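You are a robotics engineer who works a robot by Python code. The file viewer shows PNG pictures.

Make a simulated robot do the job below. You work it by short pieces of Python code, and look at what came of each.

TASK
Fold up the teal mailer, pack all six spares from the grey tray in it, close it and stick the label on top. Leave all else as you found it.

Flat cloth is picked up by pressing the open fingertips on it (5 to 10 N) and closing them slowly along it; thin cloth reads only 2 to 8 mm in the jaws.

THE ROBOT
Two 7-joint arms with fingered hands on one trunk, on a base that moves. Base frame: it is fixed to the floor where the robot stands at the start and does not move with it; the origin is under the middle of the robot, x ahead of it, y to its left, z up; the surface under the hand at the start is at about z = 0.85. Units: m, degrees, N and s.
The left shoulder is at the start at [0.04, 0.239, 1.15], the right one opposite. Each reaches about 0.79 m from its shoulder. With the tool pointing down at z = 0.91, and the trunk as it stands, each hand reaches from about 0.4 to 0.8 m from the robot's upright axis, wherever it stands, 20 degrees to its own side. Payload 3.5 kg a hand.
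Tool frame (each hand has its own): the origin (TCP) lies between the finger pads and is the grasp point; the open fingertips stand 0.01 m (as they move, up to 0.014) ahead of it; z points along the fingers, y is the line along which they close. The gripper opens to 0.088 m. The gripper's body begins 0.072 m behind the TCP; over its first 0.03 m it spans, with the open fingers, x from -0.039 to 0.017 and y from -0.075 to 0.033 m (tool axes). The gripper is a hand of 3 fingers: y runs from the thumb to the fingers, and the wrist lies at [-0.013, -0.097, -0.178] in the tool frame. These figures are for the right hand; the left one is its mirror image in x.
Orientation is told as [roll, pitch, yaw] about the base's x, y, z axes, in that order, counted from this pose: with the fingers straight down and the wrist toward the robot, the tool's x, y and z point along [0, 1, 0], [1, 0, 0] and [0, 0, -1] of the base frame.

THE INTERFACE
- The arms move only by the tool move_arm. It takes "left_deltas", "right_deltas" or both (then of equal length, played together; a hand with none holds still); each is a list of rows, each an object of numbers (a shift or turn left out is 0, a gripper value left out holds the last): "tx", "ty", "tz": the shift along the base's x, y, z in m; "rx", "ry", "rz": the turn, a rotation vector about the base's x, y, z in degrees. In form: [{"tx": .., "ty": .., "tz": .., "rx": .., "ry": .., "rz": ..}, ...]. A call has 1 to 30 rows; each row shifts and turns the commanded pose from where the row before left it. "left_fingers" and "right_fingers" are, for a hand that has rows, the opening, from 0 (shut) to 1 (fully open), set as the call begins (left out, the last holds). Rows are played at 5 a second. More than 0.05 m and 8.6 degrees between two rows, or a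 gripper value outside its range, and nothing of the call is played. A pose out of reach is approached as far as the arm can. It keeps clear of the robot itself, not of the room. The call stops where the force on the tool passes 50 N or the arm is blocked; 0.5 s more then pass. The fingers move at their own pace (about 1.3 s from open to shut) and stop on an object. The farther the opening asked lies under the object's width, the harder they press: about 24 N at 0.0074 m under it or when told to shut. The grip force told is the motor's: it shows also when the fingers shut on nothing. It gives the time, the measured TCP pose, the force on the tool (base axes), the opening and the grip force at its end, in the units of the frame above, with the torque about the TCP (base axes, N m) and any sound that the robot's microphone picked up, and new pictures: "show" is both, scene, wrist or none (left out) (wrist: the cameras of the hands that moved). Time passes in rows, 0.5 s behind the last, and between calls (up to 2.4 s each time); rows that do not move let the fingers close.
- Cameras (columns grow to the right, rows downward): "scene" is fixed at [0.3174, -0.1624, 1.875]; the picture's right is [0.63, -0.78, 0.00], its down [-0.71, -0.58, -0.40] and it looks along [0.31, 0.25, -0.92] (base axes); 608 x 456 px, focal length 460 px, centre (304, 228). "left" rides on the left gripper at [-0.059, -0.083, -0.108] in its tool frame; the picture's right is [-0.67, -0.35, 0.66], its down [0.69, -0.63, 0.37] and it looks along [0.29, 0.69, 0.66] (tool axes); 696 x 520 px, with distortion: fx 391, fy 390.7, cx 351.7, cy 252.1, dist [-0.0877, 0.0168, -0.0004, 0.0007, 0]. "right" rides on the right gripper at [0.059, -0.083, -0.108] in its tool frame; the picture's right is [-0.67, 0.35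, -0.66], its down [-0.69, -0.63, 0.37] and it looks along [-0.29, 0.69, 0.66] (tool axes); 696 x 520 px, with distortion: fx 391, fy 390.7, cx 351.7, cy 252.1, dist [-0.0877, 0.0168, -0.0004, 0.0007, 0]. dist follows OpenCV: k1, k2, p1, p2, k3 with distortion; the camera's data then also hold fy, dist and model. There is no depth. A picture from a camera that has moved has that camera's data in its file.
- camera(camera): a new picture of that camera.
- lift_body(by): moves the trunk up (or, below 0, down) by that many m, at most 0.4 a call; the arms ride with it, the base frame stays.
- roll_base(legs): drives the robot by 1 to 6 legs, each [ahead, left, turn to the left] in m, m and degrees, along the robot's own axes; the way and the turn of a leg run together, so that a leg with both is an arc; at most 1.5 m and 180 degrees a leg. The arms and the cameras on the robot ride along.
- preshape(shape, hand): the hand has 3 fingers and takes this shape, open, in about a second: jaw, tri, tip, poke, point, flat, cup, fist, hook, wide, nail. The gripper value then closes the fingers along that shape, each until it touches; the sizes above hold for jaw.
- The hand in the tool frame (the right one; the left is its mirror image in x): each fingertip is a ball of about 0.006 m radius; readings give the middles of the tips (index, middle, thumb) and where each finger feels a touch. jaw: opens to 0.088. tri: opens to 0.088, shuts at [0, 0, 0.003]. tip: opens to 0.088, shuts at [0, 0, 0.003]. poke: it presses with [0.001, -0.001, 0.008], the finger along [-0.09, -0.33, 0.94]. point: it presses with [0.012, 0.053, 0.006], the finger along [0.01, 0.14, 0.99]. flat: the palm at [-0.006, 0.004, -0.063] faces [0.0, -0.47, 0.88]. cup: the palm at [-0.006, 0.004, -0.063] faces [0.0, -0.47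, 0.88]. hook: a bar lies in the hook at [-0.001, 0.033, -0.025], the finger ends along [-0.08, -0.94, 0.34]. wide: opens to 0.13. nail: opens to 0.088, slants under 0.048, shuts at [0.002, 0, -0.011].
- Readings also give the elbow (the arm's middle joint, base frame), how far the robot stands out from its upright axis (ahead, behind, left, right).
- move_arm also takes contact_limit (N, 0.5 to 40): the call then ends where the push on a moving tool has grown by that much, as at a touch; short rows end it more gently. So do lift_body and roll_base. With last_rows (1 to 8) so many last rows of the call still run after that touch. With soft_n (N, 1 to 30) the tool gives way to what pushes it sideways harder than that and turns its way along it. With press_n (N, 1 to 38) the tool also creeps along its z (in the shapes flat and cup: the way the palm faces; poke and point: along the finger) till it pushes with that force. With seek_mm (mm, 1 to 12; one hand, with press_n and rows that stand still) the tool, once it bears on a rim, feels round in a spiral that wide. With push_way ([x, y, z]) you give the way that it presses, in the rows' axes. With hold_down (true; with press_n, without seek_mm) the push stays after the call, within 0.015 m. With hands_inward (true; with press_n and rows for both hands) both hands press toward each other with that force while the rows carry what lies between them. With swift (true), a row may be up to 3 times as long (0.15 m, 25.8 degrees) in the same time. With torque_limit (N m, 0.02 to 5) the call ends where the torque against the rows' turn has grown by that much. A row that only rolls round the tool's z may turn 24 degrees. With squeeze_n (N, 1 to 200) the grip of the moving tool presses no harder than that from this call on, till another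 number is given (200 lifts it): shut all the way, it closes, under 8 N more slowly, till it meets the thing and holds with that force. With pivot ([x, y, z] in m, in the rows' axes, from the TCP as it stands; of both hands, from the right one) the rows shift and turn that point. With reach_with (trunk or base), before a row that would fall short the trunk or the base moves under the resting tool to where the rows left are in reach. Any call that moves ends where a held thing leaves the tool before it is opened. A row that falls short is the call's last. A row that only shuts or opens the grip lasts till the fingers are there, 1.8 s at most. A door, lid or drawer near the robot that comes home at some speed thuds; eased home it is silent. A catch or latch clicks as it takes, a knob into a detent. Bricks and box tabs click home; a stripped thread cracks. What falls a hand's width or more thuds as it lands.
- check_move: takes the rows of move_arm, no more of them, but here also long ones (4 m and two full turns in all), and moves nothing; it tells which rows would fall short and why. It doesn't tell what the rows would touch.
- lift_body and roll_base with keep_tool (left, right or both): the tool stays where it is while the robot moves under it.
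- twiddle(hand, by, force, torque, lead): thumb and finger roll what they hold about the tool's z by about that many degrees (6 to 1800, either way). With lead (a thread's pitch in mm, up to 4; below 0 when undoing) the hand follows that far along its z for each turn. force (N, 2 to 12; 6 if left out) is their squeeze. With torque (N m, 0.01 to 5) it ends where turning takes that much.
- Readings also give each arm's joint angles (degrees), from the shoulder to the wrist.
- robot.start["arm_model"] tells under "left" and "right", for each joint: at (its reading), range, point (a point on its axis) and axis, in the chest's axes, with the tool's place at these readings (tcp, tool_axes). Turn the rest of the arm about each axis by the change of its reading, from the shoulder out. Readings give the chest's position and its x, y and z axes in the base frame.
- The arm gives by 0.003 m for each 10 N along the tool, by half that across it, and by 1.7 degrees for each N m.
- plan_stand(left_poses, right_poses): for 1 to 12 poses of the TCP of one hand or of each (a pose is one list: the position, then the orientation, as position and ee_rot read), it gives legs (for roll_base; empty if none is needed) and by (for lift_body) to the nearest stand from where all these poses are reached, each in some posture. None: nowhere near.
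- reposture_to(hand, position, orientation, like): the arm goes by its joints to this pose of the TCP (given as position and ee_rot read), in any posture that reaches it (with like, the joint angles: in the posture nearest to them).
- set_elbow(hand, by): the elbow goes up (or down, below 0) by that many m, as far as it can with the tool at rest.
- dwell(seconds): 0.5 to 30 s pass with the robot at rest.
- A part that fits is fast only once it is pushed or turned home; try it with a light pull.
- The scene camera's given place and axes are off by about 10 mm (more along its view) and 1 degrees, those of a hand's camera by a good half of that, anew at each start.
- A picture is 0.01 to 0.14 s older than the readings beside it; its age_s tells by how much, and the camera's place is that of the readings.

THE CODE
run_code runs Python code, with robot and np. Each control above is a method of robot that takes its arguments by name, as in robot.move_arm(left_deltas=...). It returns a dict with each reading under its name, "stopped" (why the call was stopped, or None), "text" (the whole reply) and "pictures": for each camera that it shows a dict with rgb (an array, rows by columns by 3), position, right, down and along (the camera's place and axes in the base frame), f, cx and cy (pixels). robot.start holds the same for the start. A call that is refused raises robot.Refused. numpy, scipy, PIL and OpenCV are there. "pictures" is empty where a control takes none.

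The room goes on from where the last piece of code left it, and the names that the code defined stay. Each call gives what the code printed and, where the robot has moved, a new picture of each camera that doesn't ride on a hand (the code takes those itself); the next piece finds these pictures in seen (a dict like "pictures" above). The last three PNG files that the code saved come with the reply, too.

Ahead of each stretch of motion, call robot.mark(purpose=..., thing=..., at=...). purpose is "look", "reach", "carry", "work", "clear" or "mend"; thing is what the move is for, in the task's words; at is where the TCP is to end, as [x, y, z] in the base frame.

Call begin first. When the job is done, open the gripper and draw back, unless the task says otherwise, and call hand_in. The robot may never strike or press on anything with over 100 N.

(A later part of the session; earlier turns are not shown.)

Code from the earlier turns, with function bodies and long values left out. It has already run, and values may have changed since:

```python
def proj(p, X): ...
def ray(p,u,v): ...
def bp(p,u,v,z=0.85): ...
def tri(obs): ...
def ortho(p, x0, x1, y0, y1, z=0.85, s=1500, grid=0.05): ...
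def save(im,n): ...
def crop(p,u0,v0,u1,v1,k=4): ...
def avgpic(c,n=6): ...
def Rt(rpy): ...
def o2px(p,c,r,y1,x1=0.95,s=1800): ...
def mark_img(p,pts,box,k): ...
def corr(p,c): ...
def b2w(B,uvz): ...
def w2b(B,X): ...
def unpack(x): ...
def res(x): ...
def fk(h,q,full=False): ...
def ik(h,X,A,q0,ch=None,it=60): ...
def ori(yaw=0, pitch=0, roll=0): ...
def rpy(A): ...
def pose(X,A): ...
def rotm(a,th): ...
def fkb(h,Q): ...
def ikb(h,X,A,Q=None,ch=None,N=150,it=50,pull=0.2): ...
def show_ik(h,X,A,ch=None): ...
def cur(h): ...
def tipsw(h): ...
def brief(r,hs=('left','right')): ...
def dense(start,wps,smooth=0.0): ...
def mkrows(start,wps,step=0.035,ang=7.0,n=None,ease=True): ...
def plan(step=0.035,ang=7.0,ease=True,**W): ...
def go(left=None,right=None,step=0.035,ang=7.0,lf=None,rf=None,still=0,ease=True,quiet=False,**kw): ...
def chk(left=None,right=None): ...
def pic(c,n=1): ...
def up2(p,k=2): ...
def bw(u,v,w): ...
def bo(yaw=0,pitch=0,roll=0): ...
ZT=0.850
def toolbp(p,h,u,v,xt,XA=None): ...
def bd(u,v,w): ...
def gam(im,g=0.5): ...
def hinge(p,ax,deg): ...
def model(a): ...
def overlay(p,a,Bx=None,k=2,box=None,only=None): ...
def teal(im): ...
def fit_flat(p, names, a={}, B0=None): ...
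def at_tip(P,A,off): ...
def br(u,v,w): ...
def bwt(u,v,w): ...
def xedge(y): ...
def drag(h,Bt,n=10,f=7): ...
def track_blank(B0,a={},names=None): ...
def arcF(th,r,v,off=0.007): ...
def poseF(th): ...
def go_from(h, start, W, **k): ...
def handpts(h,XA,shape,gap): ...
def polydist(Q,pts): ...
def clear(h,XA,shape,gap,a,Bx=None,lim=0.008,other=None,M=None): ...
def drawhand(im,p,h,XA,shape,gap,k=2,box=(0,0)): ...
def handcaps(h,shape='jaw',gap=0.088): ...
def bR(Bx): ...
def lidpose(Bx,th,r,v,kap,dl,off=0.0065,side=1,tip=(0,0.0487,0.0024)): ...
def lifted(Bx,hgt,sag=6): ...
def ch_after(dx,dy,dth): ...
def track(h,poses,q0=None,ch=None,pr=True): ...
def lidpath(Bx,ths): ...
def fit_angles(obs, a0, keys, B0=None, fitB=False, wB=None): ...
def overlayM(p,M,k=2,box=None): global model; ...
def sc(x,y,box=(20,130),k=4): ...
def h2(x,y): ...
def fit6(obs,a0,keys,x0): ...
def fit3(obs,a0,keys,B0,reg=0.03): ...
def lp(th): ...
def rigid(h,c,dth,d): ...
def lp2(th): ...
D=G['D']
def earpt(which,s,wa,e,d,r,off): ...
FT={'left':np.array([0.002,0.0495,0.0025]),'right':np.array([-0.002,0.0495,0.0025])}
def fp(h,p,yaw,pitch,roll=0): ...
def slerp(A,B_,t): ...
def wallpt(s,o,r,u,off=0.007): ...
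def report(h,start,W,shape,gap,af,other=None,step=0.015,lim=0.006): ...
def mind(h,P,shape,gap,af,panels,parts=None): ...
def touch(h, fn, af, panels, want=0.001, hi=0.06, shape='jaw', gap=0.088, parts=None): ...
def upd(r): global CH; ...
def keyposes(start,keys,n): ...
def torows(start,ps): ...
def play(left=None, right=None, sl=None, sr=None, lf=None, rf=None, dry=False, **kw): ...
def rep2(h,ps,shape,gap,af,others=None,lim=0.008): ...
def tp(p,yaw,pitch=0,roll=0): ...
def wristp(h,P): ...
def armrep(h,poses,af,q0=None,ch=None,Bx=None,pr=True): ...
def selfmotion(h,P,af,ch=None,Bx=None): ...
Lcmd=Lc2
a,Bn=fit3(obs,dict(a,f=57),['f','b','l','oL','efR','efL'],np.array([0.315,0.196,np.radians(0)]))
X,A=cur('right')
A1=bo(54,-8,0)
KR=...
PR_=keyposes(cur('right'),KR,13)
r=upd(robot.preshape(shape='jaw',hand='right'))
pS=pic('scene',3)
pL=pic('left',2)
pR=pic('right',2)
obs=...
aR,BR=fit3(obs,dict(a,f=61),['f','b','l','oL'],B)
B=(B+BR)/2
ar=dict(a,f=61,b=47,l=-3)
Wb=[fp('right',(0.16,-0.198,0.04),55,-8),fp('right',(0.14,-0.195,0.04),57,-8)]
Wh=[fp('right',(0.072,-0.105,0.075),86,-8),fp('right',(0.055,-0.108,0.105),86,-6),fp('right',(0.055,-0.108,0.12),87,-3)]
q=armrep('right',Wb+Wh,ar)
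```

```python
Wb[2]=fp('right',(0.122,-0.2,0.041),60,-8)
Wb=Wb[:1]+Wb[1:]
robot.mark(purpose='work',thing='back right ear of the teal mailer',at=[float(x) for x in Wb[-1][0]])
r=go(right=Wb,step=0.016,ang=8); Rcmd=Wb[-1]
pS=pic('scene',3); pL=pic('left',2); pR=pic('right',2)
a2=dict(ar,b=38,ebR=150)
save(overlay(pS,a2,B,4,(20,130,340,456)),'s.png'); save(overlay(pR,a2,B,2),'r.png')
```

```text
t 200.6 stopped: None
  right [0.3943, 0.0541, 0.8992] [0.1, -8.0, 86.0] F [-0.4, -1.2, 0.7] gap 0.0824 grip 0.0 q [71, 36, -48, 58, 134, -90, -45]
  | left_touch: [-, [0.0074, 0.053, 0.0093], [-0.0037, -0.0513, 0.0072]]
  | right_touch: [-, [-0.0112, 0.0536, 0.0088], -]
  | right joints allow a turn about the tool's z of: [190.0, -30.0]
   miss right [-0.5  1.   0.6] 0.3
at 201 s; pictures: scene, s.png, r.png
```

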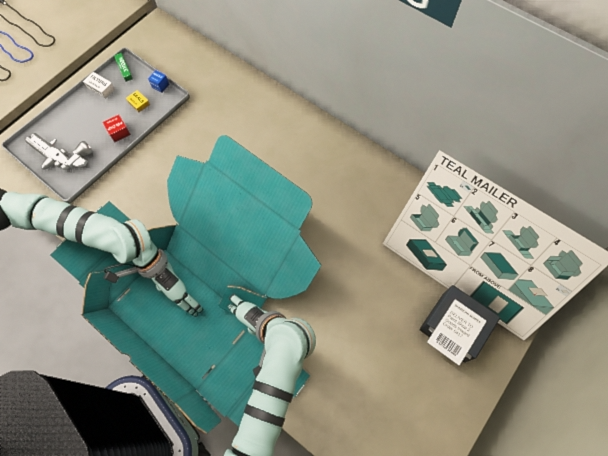

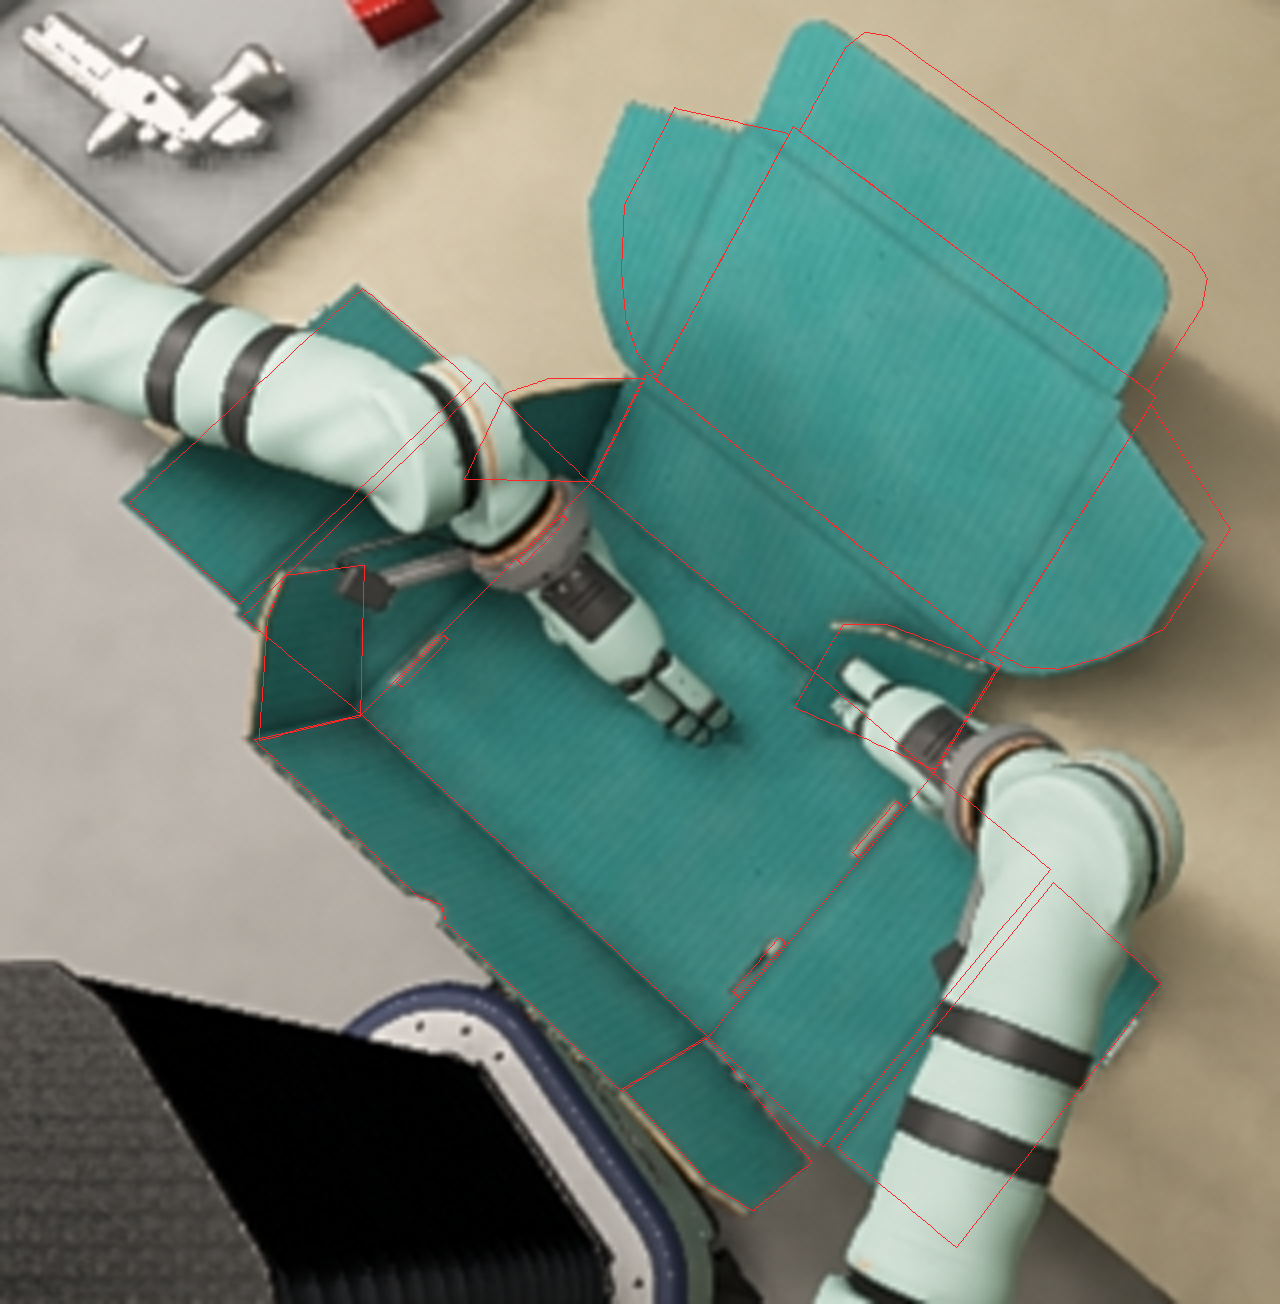

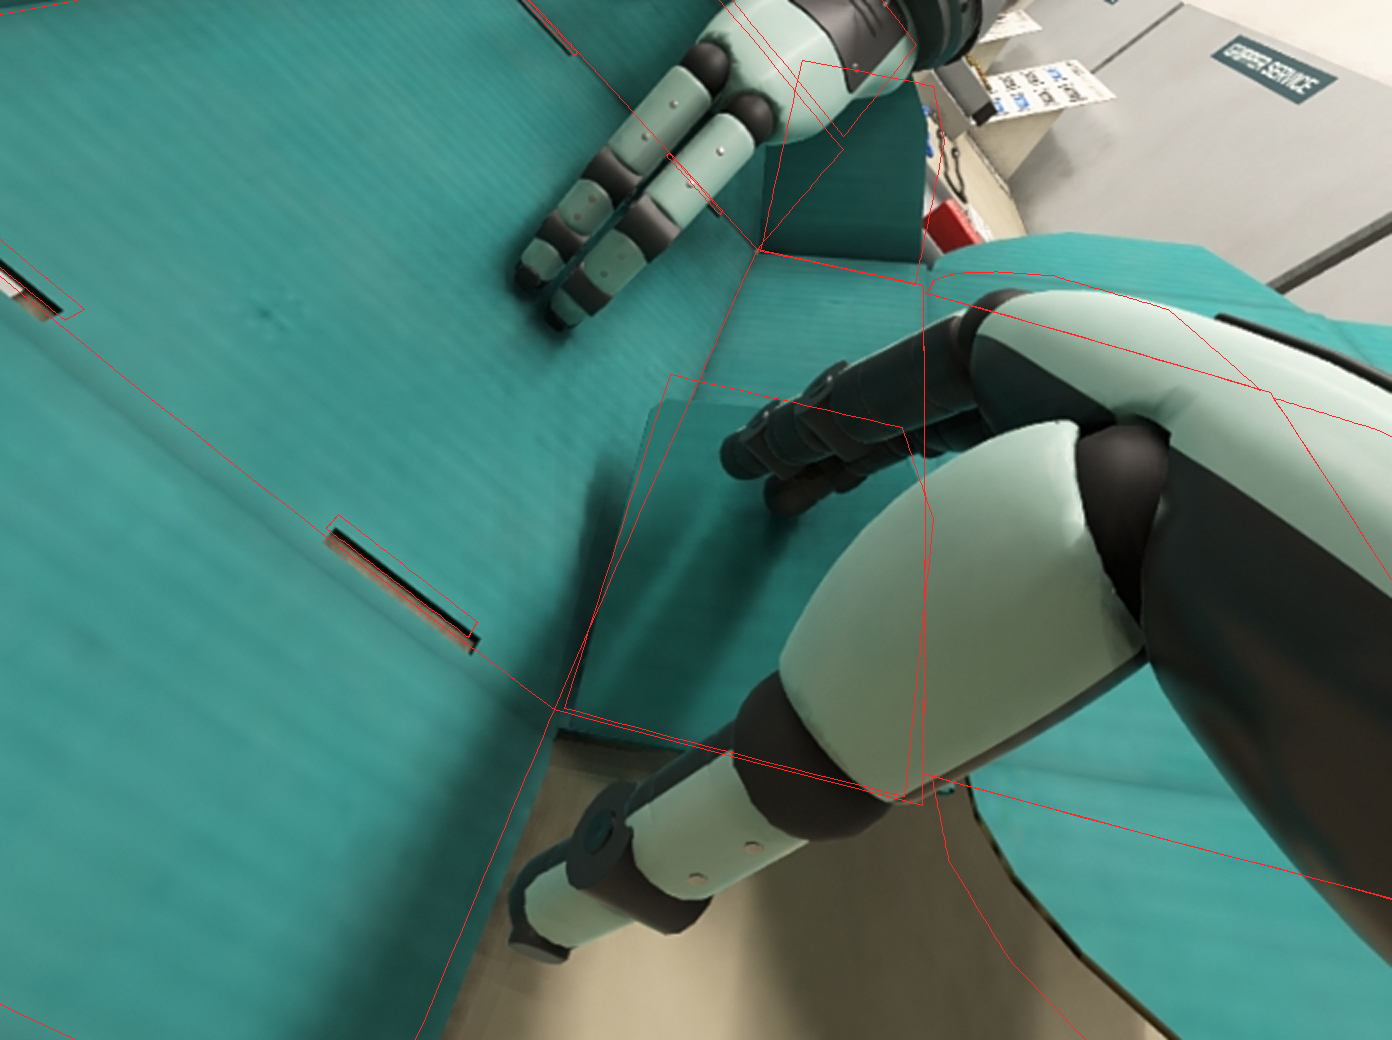

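```python
def earpinch(b,e,yaw,pitch,roll,d=0.066,r_=0.043): return (bw(*earpt('b',-1,b,e,d,r_,0)),bo(yaw,pitch,roll))
Pp0=earpinch(46,78,91,-5,6)
Wh=[fp('right',(0.07,-0.102,0.074),87,-8),fp('right',(0.05,-0.104,0.098),88,-7),fp('right',(0.046,-0.104,0.106),89,-6,2),(Pp0[0]+[-0.012,0,0.018],Pp0[1]),Pp0]
for e in (112,95,78): print(e,clear('right',Wh[2],'jaw',0.088,dict(ar,b=45,ebR=e),lim=0.015))
report('right',Wh[2],Wh[3:],'jaw',0.088,dict(ar,b=45,ebR=78),other=('left',cur('left'),'jaw',0.088),lim=0.015)
Wp=[earpinch(b,np.interp(b,[46,75],[78,93]),np.interp(b,[46,90],[91,88]),np.interp(b,[46,90],[-5,0]),np.interp(b,[46,90],[6,-13])) for b in (54,63,72,81,89)]
for b,P in zip((54,63,72,81,89),Wp): print(b,clear('right',P,'jaw',0.002,dict(ar,b=b,ebR=np.interp(b,[46,75],[78,93])),lim=0.02,other=('left',cur('left'),'jaw',0.088)))
print('left at b=92',clear('left',cur('left'),'jaw',0.088,dict(ar,b=92,ebR=93,l=0),lim=0.02)); armrep('left',[cur('left')],dict(ar,b=92,l=0))
armrep('right',Wh+Wp,dict(ar,b=89))
robot.mark(purpose='reach',thing='back right ear of the teal mailer',at=[float(x) for x in Pp0[0]])
r=go_from('right',Rcmd,Wh,step=0.02); Rcmd=Pp0
pR=pic('right',2); pS=pic('scene',3); a2=dict(ar,b=46,ebR=78)
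save(overlay(pS,a2,B,4,(20,130,340,456)),'s.png'); save(overlay(pR,a2,B,2),'r.png')
```

```text
112 {'mtip/ebR': 14}
95 {}
78 {}
  rows 3 {}
54 {'thm/ebR': 6, 'itip/ebR': 1, 'mid/ebR': 7, 'mtip/ebR': 0, 'idx/ebR': 6, 'ttip/ebR': 1}
63 {'thm/ebR': 7, 'itip/ebR': 1, 'mid/ebR': 7, 'mtip/ebR': 1, 'idx/ebR': 5, 'ttip/ebR': 0}
72 {'thm/ebR': 7, 'itip/ebR': 1, 'mid/ebR': 8, 'mtip/ebR': 1, 'idx/ebR': 5, 'ttip/ebR': 0}
81 {'thm/ebR': 7, 'itip/ebR': 1, 'mid/ebR': 8, 'mtip/ebR': 1, 'idx/ebR': 5, 'ttip/ebR': 0}
89 {'thm/ebR': 6, 'itip/ebR': 1, 'mid/ebR': 8, 'mtip/ebR': 1, 'idx/ebR': 5, 'ttip/ebR': 0}
left at b=92 {'thm/base': 16, 'itip/base': 3, 'mid/base': 12, 'mtip/base': 2, 'idx/base': 15, 'ttip/base': 0, 'flange/lid': 8, 'wrist/lid': -10, 'wrist/dL': -9, 'thm/table': 17, 'itip/table': 4, 'mid/table': 13, 'mtip/table': 3, 'idx/table': 16, 'ttip/table': 2}
   [0.336 0.217 0.861] [ 66  46 -61  94 105 -62 -12] err 0.0 mar 50 elb [0.22 0.57 1.06] lid -3 table 142
   [0.371 0.043 0.92 ] [ 68  41 -46  66 135 -92 -40] err 0.0 mar 29 elb [ 0.1  -0.16  1.06] dR 31 table 180
   [0.352 0.041 0.944] [ 68  44 -44  74 135 -94 -34] err 0.0 mar 29 elb [ 0.09 -0.18  1.07] dR 44 table 199
   [0.349 0.041 0.953] [ 69  43 -43  73 138 -99 -31] err 0.0 mar 26 elb [ 0.1  -0.17  1.08] dR 44 table 206
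   [0.369 0.042 0.945] [  74   36  -44   58  141 -108  -33] err 0.0 mar 23 elb [ 0.12 -0.14  1.08] dR 25 table 201
   [0.381 0.042 0.927] [  74   32  -41   51  138 -110  -36] err 0.0 mar 26 elb [ 0.13 -0.12  1.07] dR 17 table 188
   [0.37  0.047 0.924] [  69   35  -39   62  132 -105  -34] err 0.0 mar 32 elb [ 0.12 -0.14  1.06] dR 13 table 181
   [0.358 0.052 0.919] [  65   37  -38   73  126 -100  -32] err 0.0 mar 38 elb [ 0.1  -0.15  1.04] dR 18 table 176
   [0.348 0.058 0.912] [ 61  39 -37  81 120 -95 -31] err 0.0 mar 44 elb [ 0.09 -0.16  1.03] dR 31 table 171
   [0.339 0.059 0.904] [ 57  40 -36  87 114 -91 -31] err 0.0 mar 50 elb [ 0.07 -0.17  1.02] dR 48 table 166
   [0.332 0.06  0.895] [ 54  41 -35  92 109 -88 -31] err 0.0 mar 52 elb [ 0.06 -0.18  1.01] dR 64 table 161
t 202.6 stopped: None
  right [0.3788, 0.0431, 0.9288] [6.6, -4.8, 90.6] F [-0.3, -0.1, -0.3] gap 0.0824 grip 0.1 q [77, 36, -53, 53, 145, -103, -40]
  | left_touch: [-, [0.0075, 0.0535, 0.0092], [-0.003, -0.051, 0.0069]]
  | right joints allow a turn about the tool's z of: [200.0, -20.0]
   miss [-1.9  1.   2. ]
at 203 s; pictures: scene, s.png, r.png
```

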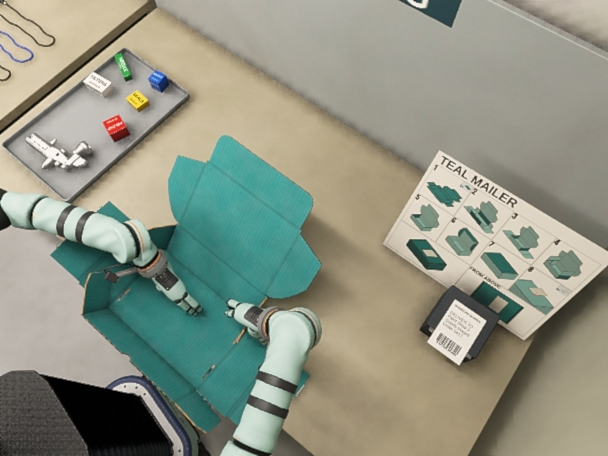

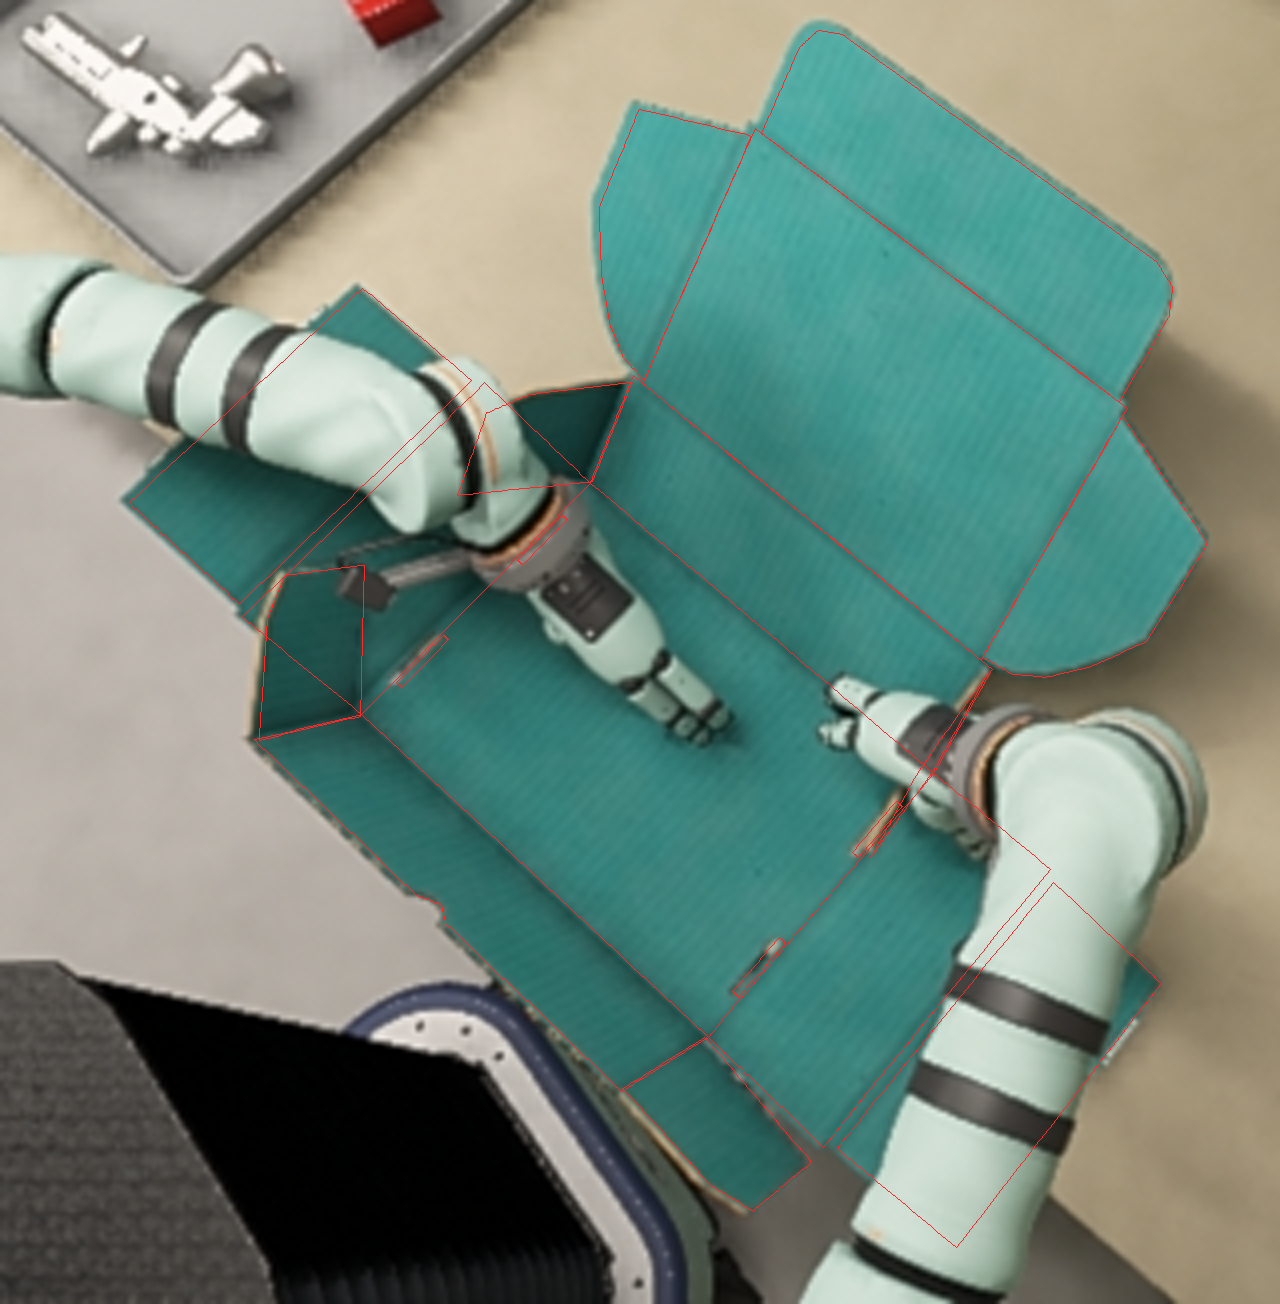

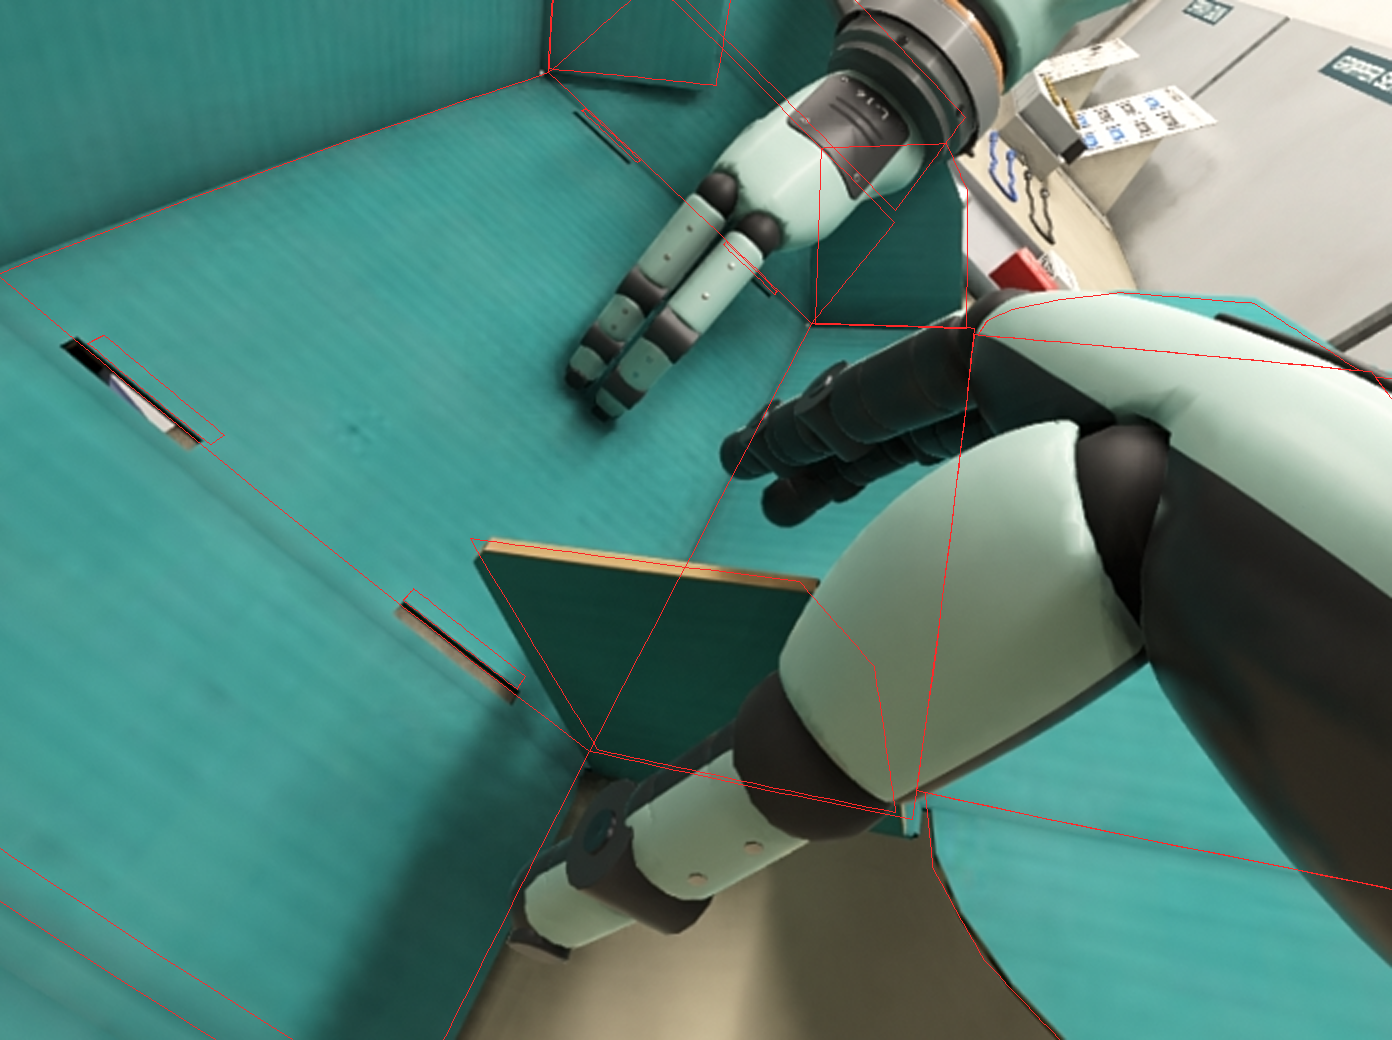

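```python
robot.mark(purpose='work',thing='back wall of the teal mailer',at=[float(x) for x in Wp[3][0]])
r=upd(robot.move_arm(right_deltas=[{}],right_fingers=0.0,squeeze_n=22)); brief(r,['right'])
r=go_from('right',Rcmd,Wp[:4],step=0.011); Rcmd=Wp[3]
pR=pic('right',2); pS=pic('scene',3); a2=dict(ar,b=81,l=-2,ebR=93)
save(overlay(pS,a2,B,4,(20,130,340,456)),'s.png'); save(overlay(pR,a2,B,2),'r.png')
```

```text
t 206.3 stopped: None
  right [0.3787, 0.0432, 0.9286] [6.3, -4.8, 90.6] F [-0.3, 1.0, -0.1] gap 0.0 grip 22.1 q [77, 36, -53, 53, 145, -102, -40]
  | left_mean force: [-3.18, 1.55, 14.42]
  | left_touch: [-, [0.0078, 0.0533, 0.009], [-0.002, -0.0499, 0.0075]]
  | right_mean force: [-0.08, -0.16, -0.02]
  | right_touch: [[0.0038, -0.0018, 0.0028], [-0.0099, 0.0001, 0.0048], [0.0002, -0.0049, 0.0016]]
  | right joints allow a turn about the tool's z of: [200.0, -20.0]
t 208.1 stopped: None
  right [0.3376, 0.0591, 0.9046] [-9.6, -1.0, 88.5] F [4.5, 0.0, 0.2] gap 0.0 grip 22.6 q [65, 49, -51, 89, 119, -76, -37]
  | left_touch: [-, [0.0083, 0.0522, 0.0093], [-0.0038, -0.0513, 0.0069]]
  | right_touch: [[0.0052, -0.0016, 0.0035], [-0.0104, -0.0024, 0.0018], [0.0004, -0.0053, 0.0019]]
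  | right joints allow a turn about the tool's z of: [140.0, -210.0]
   miss [-1.4 -0.4  0.8]
at 208 s; pictures: scene, s.png, r.png
```

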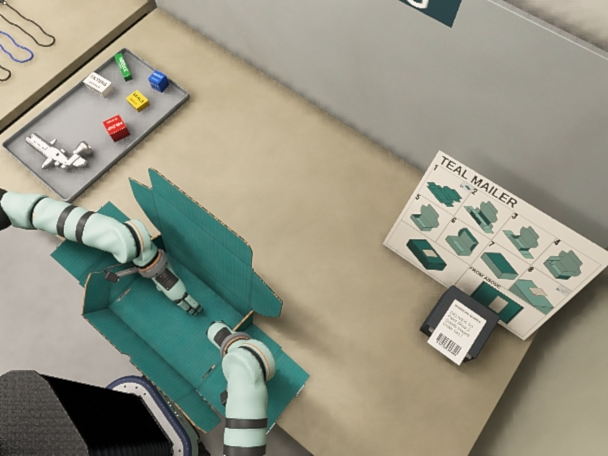

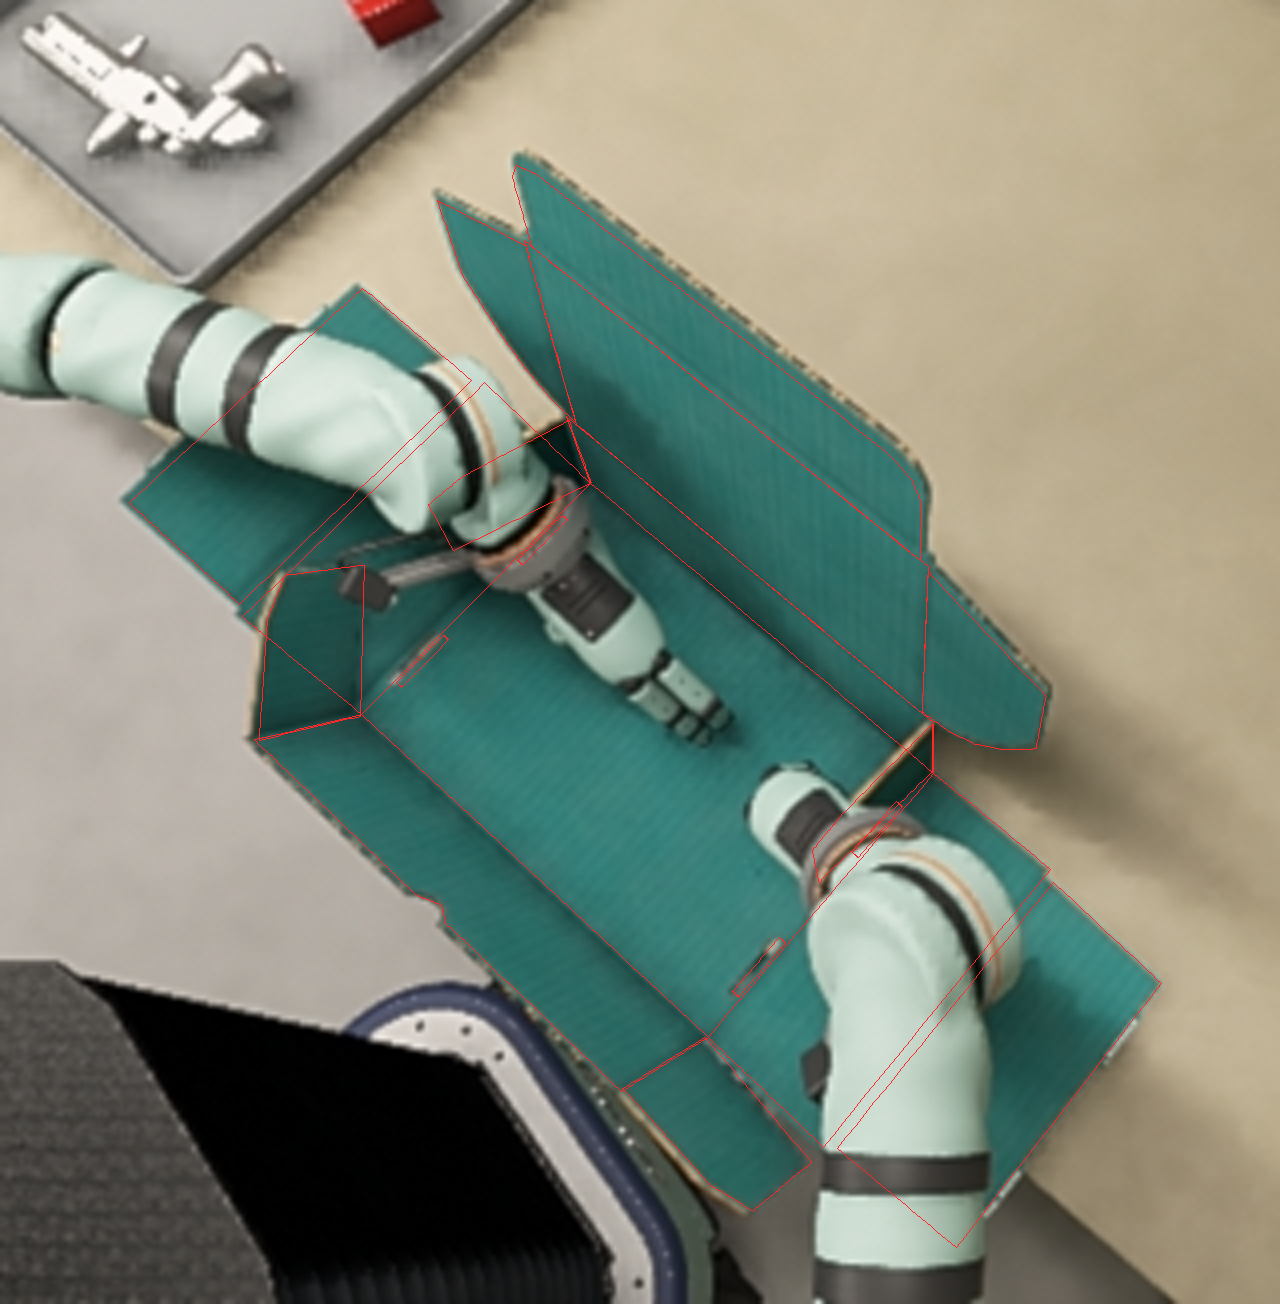

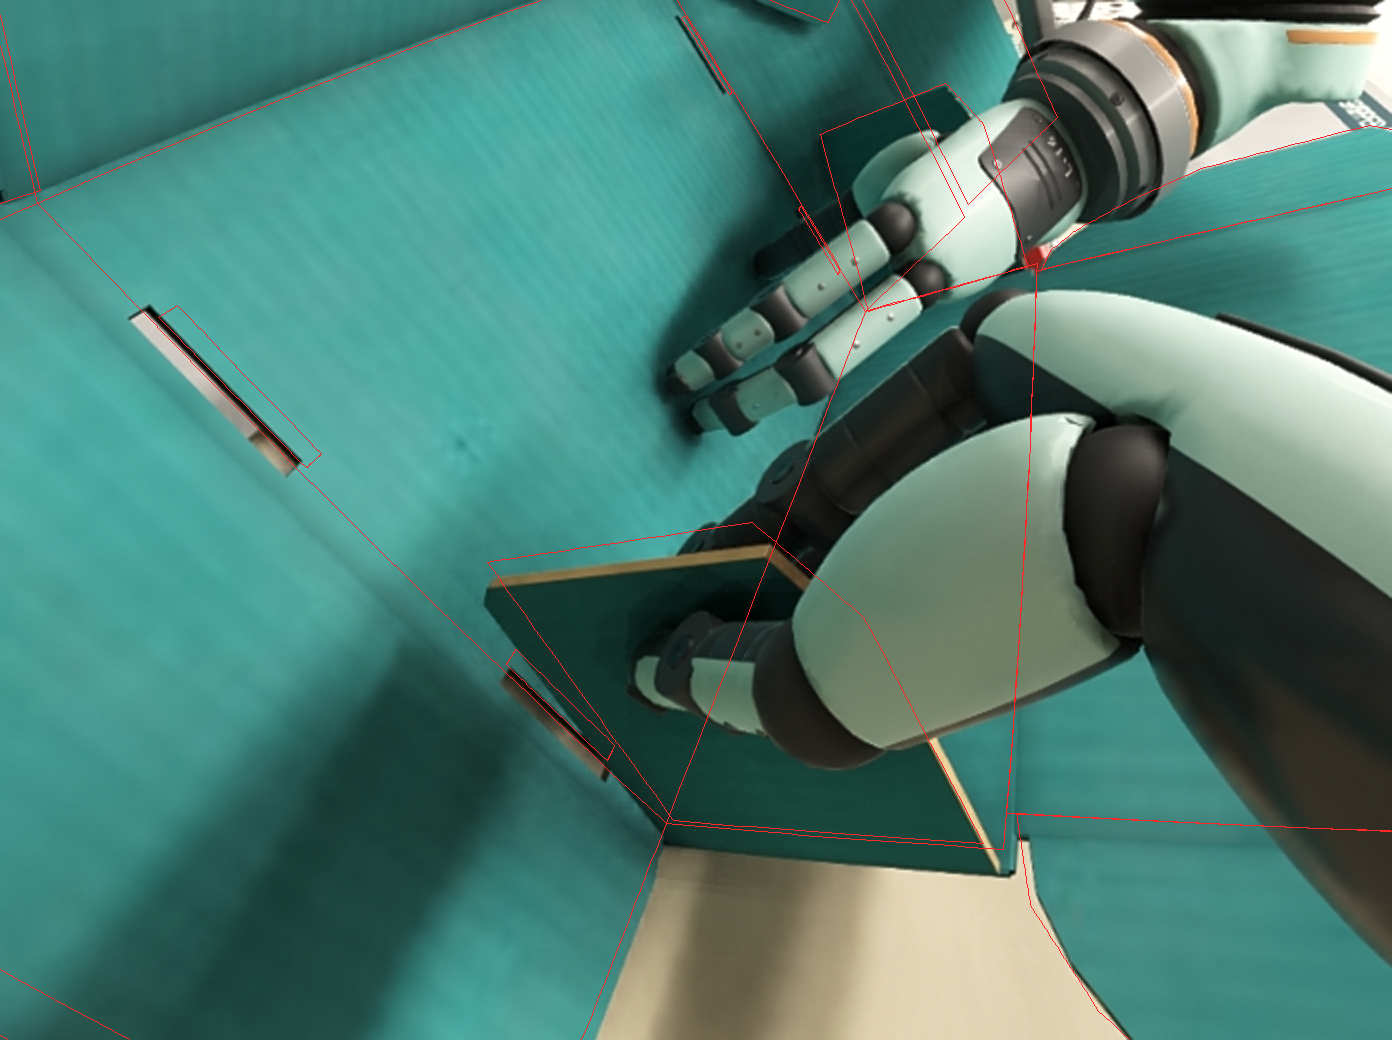

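```python
def TT(gap): return np.array([0,-(gap/2+0.006),0.002])
def thp(p,yaw,pitch,roll=0,gap=0.062): return at_tip(bw(*p),bo(yaw,pitch,roll),TT(gap))
ab=dict(ar,b=92,l=0,ebR=93,ebL=80,oL=32,efL=57,f=61)
Rdn=earpinch(92,93,88,0,-13); Rdn=(Rdn[0]+[0.0015,0,0],Rdn[1])
PR_=keyposes(Rcmd,[(2,(Rcmd[0]+[0.001,0,0],Rcmd[1])),(6,earpinch(87,93,88,0,-12)),(9,Rdn)],9)
KL=[(1,(Lcmd[0]+[0,0,0.012],Lcmd[1])),(4,thp((-0.015,0.085,0.075),-90,0,6)),(6,thp((-0.045,0.125,0.113),-90,0,6)),(9,thp((-0.068,0.2,0.112),-90,0,4)),(11,thp((-0.07,0.203,0.078),-90,0,2))]
PL_=keyposes(Lcmd,KL,11)
rep2('left',PL_[1:],'jaw',0.062,ab,('right',PR_[1:],'jaw',0.002),lim=0.012)
q=armrep('left',[k[1] for k in KL],ab)
We=[]
for e in (70,95,120,142,162):
    f=61+9*np.cos(np.radians(e))
    P,off,d=touch('left',lambda off:thp(earpt('f',1,f,e,0.058,0.04,off),-90,0,2),dict(ab,f=f,efL=e),['efL'],hi=0.03,gap=0.062); We.append(P)
    print(e,round(f),round(off,3),d[1],d[2],(w2b(B,P[0]+P[1]@TT(0.062))-[0,0,ZT]).round(3),clear('left',P,'jaw',0.062,dict(ab,f=f,efL=e),lim=0.012,other=('right',Rdn,'jaw',0.002)))
q=armrep('left',We,ab,q0=q)
print(rpy(bo(-90,0,6)), bo(-90,0,6)[:,2])
```

```text
left {'wrist/lid': (10, 0), 'wrist/dL': (10, 0), 'thm/efL': (11, 9)}
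   [0.337 0.216 0.868] [ 67  46 -62  94 106 -63 -10] err 0.0 mar 50 elb [0.22 0.57 1.06] lid -3 table 151
   [0.292 0.242 0.927] [ 69  58 -61 115  99 -63   4] err 0.0 mar 29 elb [0.21 0.62 1.1 ] dL 59 table 209
   [0.262 0.282 0.965] [ 69  68 -57 126 105 -64   6] err 0.0 mar 18 elb [0.19 0.66 1.14] tuck 99 table 247
   [0.24  0.358 0.964] [ 59  84 -51 132 115 -59  -8] err 0.0 mar 12 elb [0.12 0.72 1.16] dL 129 table 248
   [0.238 0.361 0.93 ] [ 55  82 -53 130 112 -57 -11] err 0.0 mar 14 elb [0.12 0.72 1.14] iL 115 table 214
70 64 0.022 thm [-0.068  0.174  0.102] [-0.066  0.179  0.058] {'thm/efL': 1, 'ttip/efL': 10}
95 60 0.013 thm [-0.062  0.141  0.11 ] [-0.06   0.146  0.065] {'thm/efL': 1, 'ttip/efL': 5}
120 56 0.007 ttip [-0.068  0.115  0.064] [-0.068  0.115  0.064] {'thm/efL': 1, 'ttip/efL': 0}
142 54 0.007 ttip [-0.081  0.097  0.058] [-0.081  0.097  0.058] {'thm/efL': 5, 'ttip/efL': 0}
162 52 0.007 ttip [-0.096  0.085  0.048] [-0.096  0.085  0.048] {'thm/efL': 8, 'ttip/efL': 0}
   [0.241 0.336 0.91 ] [ 56  76 -56 128 105 -57  -6] err 0.0 mar 16 elb [0.14 0.7  1.12] iL 97 table 193
   [0.247 0.303 0.917] [ 60  70 -57 126 103 -60   1] err 0.0 mar 18 elb [0.17 0.67 1.11] dL 93 table 200
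   [0.239 0.273 0.916] [ 63  64 -59 126  98 -62   8] err 0.0 mar 18 elb [0.19 0.65 1.1 ] dL 100 table 200
   [0.226 0.254 0.91 ] [ 64  60 -61 127  93 -63  14] err 0.0 mar 17 elb [0.19 0.64 1.09] iL 95 table 195
   [0.211 0.243 0.9  ] [ 63  58 -63 128  88 -63  19] err 0.0 mar 16 elb [0.2  0.63 1.08] iL 86 table 187
[  6.           0.         -90.29545624] [ 1.04527073e-01 -5.39017885e-04 -9.94521895e-01]
at 208 s; pictures: none, as the robot has not moved
```

```python
robot.mark(purpose='reach',thing='front left ear of the teal mailer',at=[float(x) for x in PL_[-1][0]])
r=play(left=PL_,right=PR_,sl=Lcmd,sr=Rcmd,lf=0.72); Lcmd=PL_[-1]; Rcmd=Rdn
robot.mark(purpose='work',thing='back right ear of the teal mailer',at=[float(x) for x in Rdn[0]])
try:
    r=upd(robot.move_arm(right_deltas=[{}]*4,press_n=14,hold_down=True,push_way=[0,0,-1]))
except robot.Refused as e:
    print('refused',e); r=upd(robot.move_arm(right_deltas=[{}]*4,press_n=14,hold_down=True))
brief(r)
pR=pic('right',2); pS=pic('scene',3); pL=pic('left',2)
save(overlay(pS,ab,B,4,(20,130,340,456)),'s.png'); save(overlay(pR,ab,B,2),'r.png'); save(overlay(pL,ab,B,2),'l.png')
```

```text
left rows 11 max step 0.031 2.0
right rows 11 max step 0.002 0.8
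t 211.4 stopped: None
  left [0.2392, 0.3616, 0.9261] [2.2, -0.1, -90.3] F [0.3, -0.9, 0.3] gap 0.065 grip 0.0 q [55, 82, -54, 130, 111, -56, -10]
  right [0.3282, 0.0605, 0.8953] [-13.0, -0.2, 87.6] F [1.2, -0.1, 6.2] gap 0.0 grip 22.6 q [62, 50, -51, 95, 112, -72, -35]
  | right_touch: [[0.0047, -0.0014, 0.0032], [-0.0107, -0.0025, 0.0035], [0.0002, -0.0054, 0.0025]]
  | left joints allow a turn about the tool's z of: [240.0, -40.0]
  | right joints allow a turn about the tool's z of: [170.0, -210.0]
   miss left [ 1.6  1.1 -3.9] 0.2
   miss right [-3.3  1.   3.6] 0.2
t 212.7 stopped: None
  left [0.2381, 0.3624, 0.9268] [2.2, -0.1, -90.3] F [0.2, -0.3, 0.2] gap 0.065 grip 0.1 q [55, 82, -54, 130, 111, -56, -10]
  right [0.3281, 0.0609, 0.8919] [-13.1, -0.3, 87.6] F [-4.8, -0.1, 10.1] gap 0.0 grip 21.7 q [62, 50, -51, 95, 112, -71, -36]
  | left_mean force: [0.22, 0.06, -0.11]
  | right_mean force: [-2.38, -0.04, 9.07]
  | right_still pressing with: 14
  | right_touch: [[0.005, -0.0022, 0.0033], [-0.0109, -0.0021, 0.0031], [-0.0001, -0.0048, 0.0021]]
  | right joints allow a turn about the tool's z of: [170.0, -210.0]
at 213 s; pictures: scene, s.png, r.png, l.png
```

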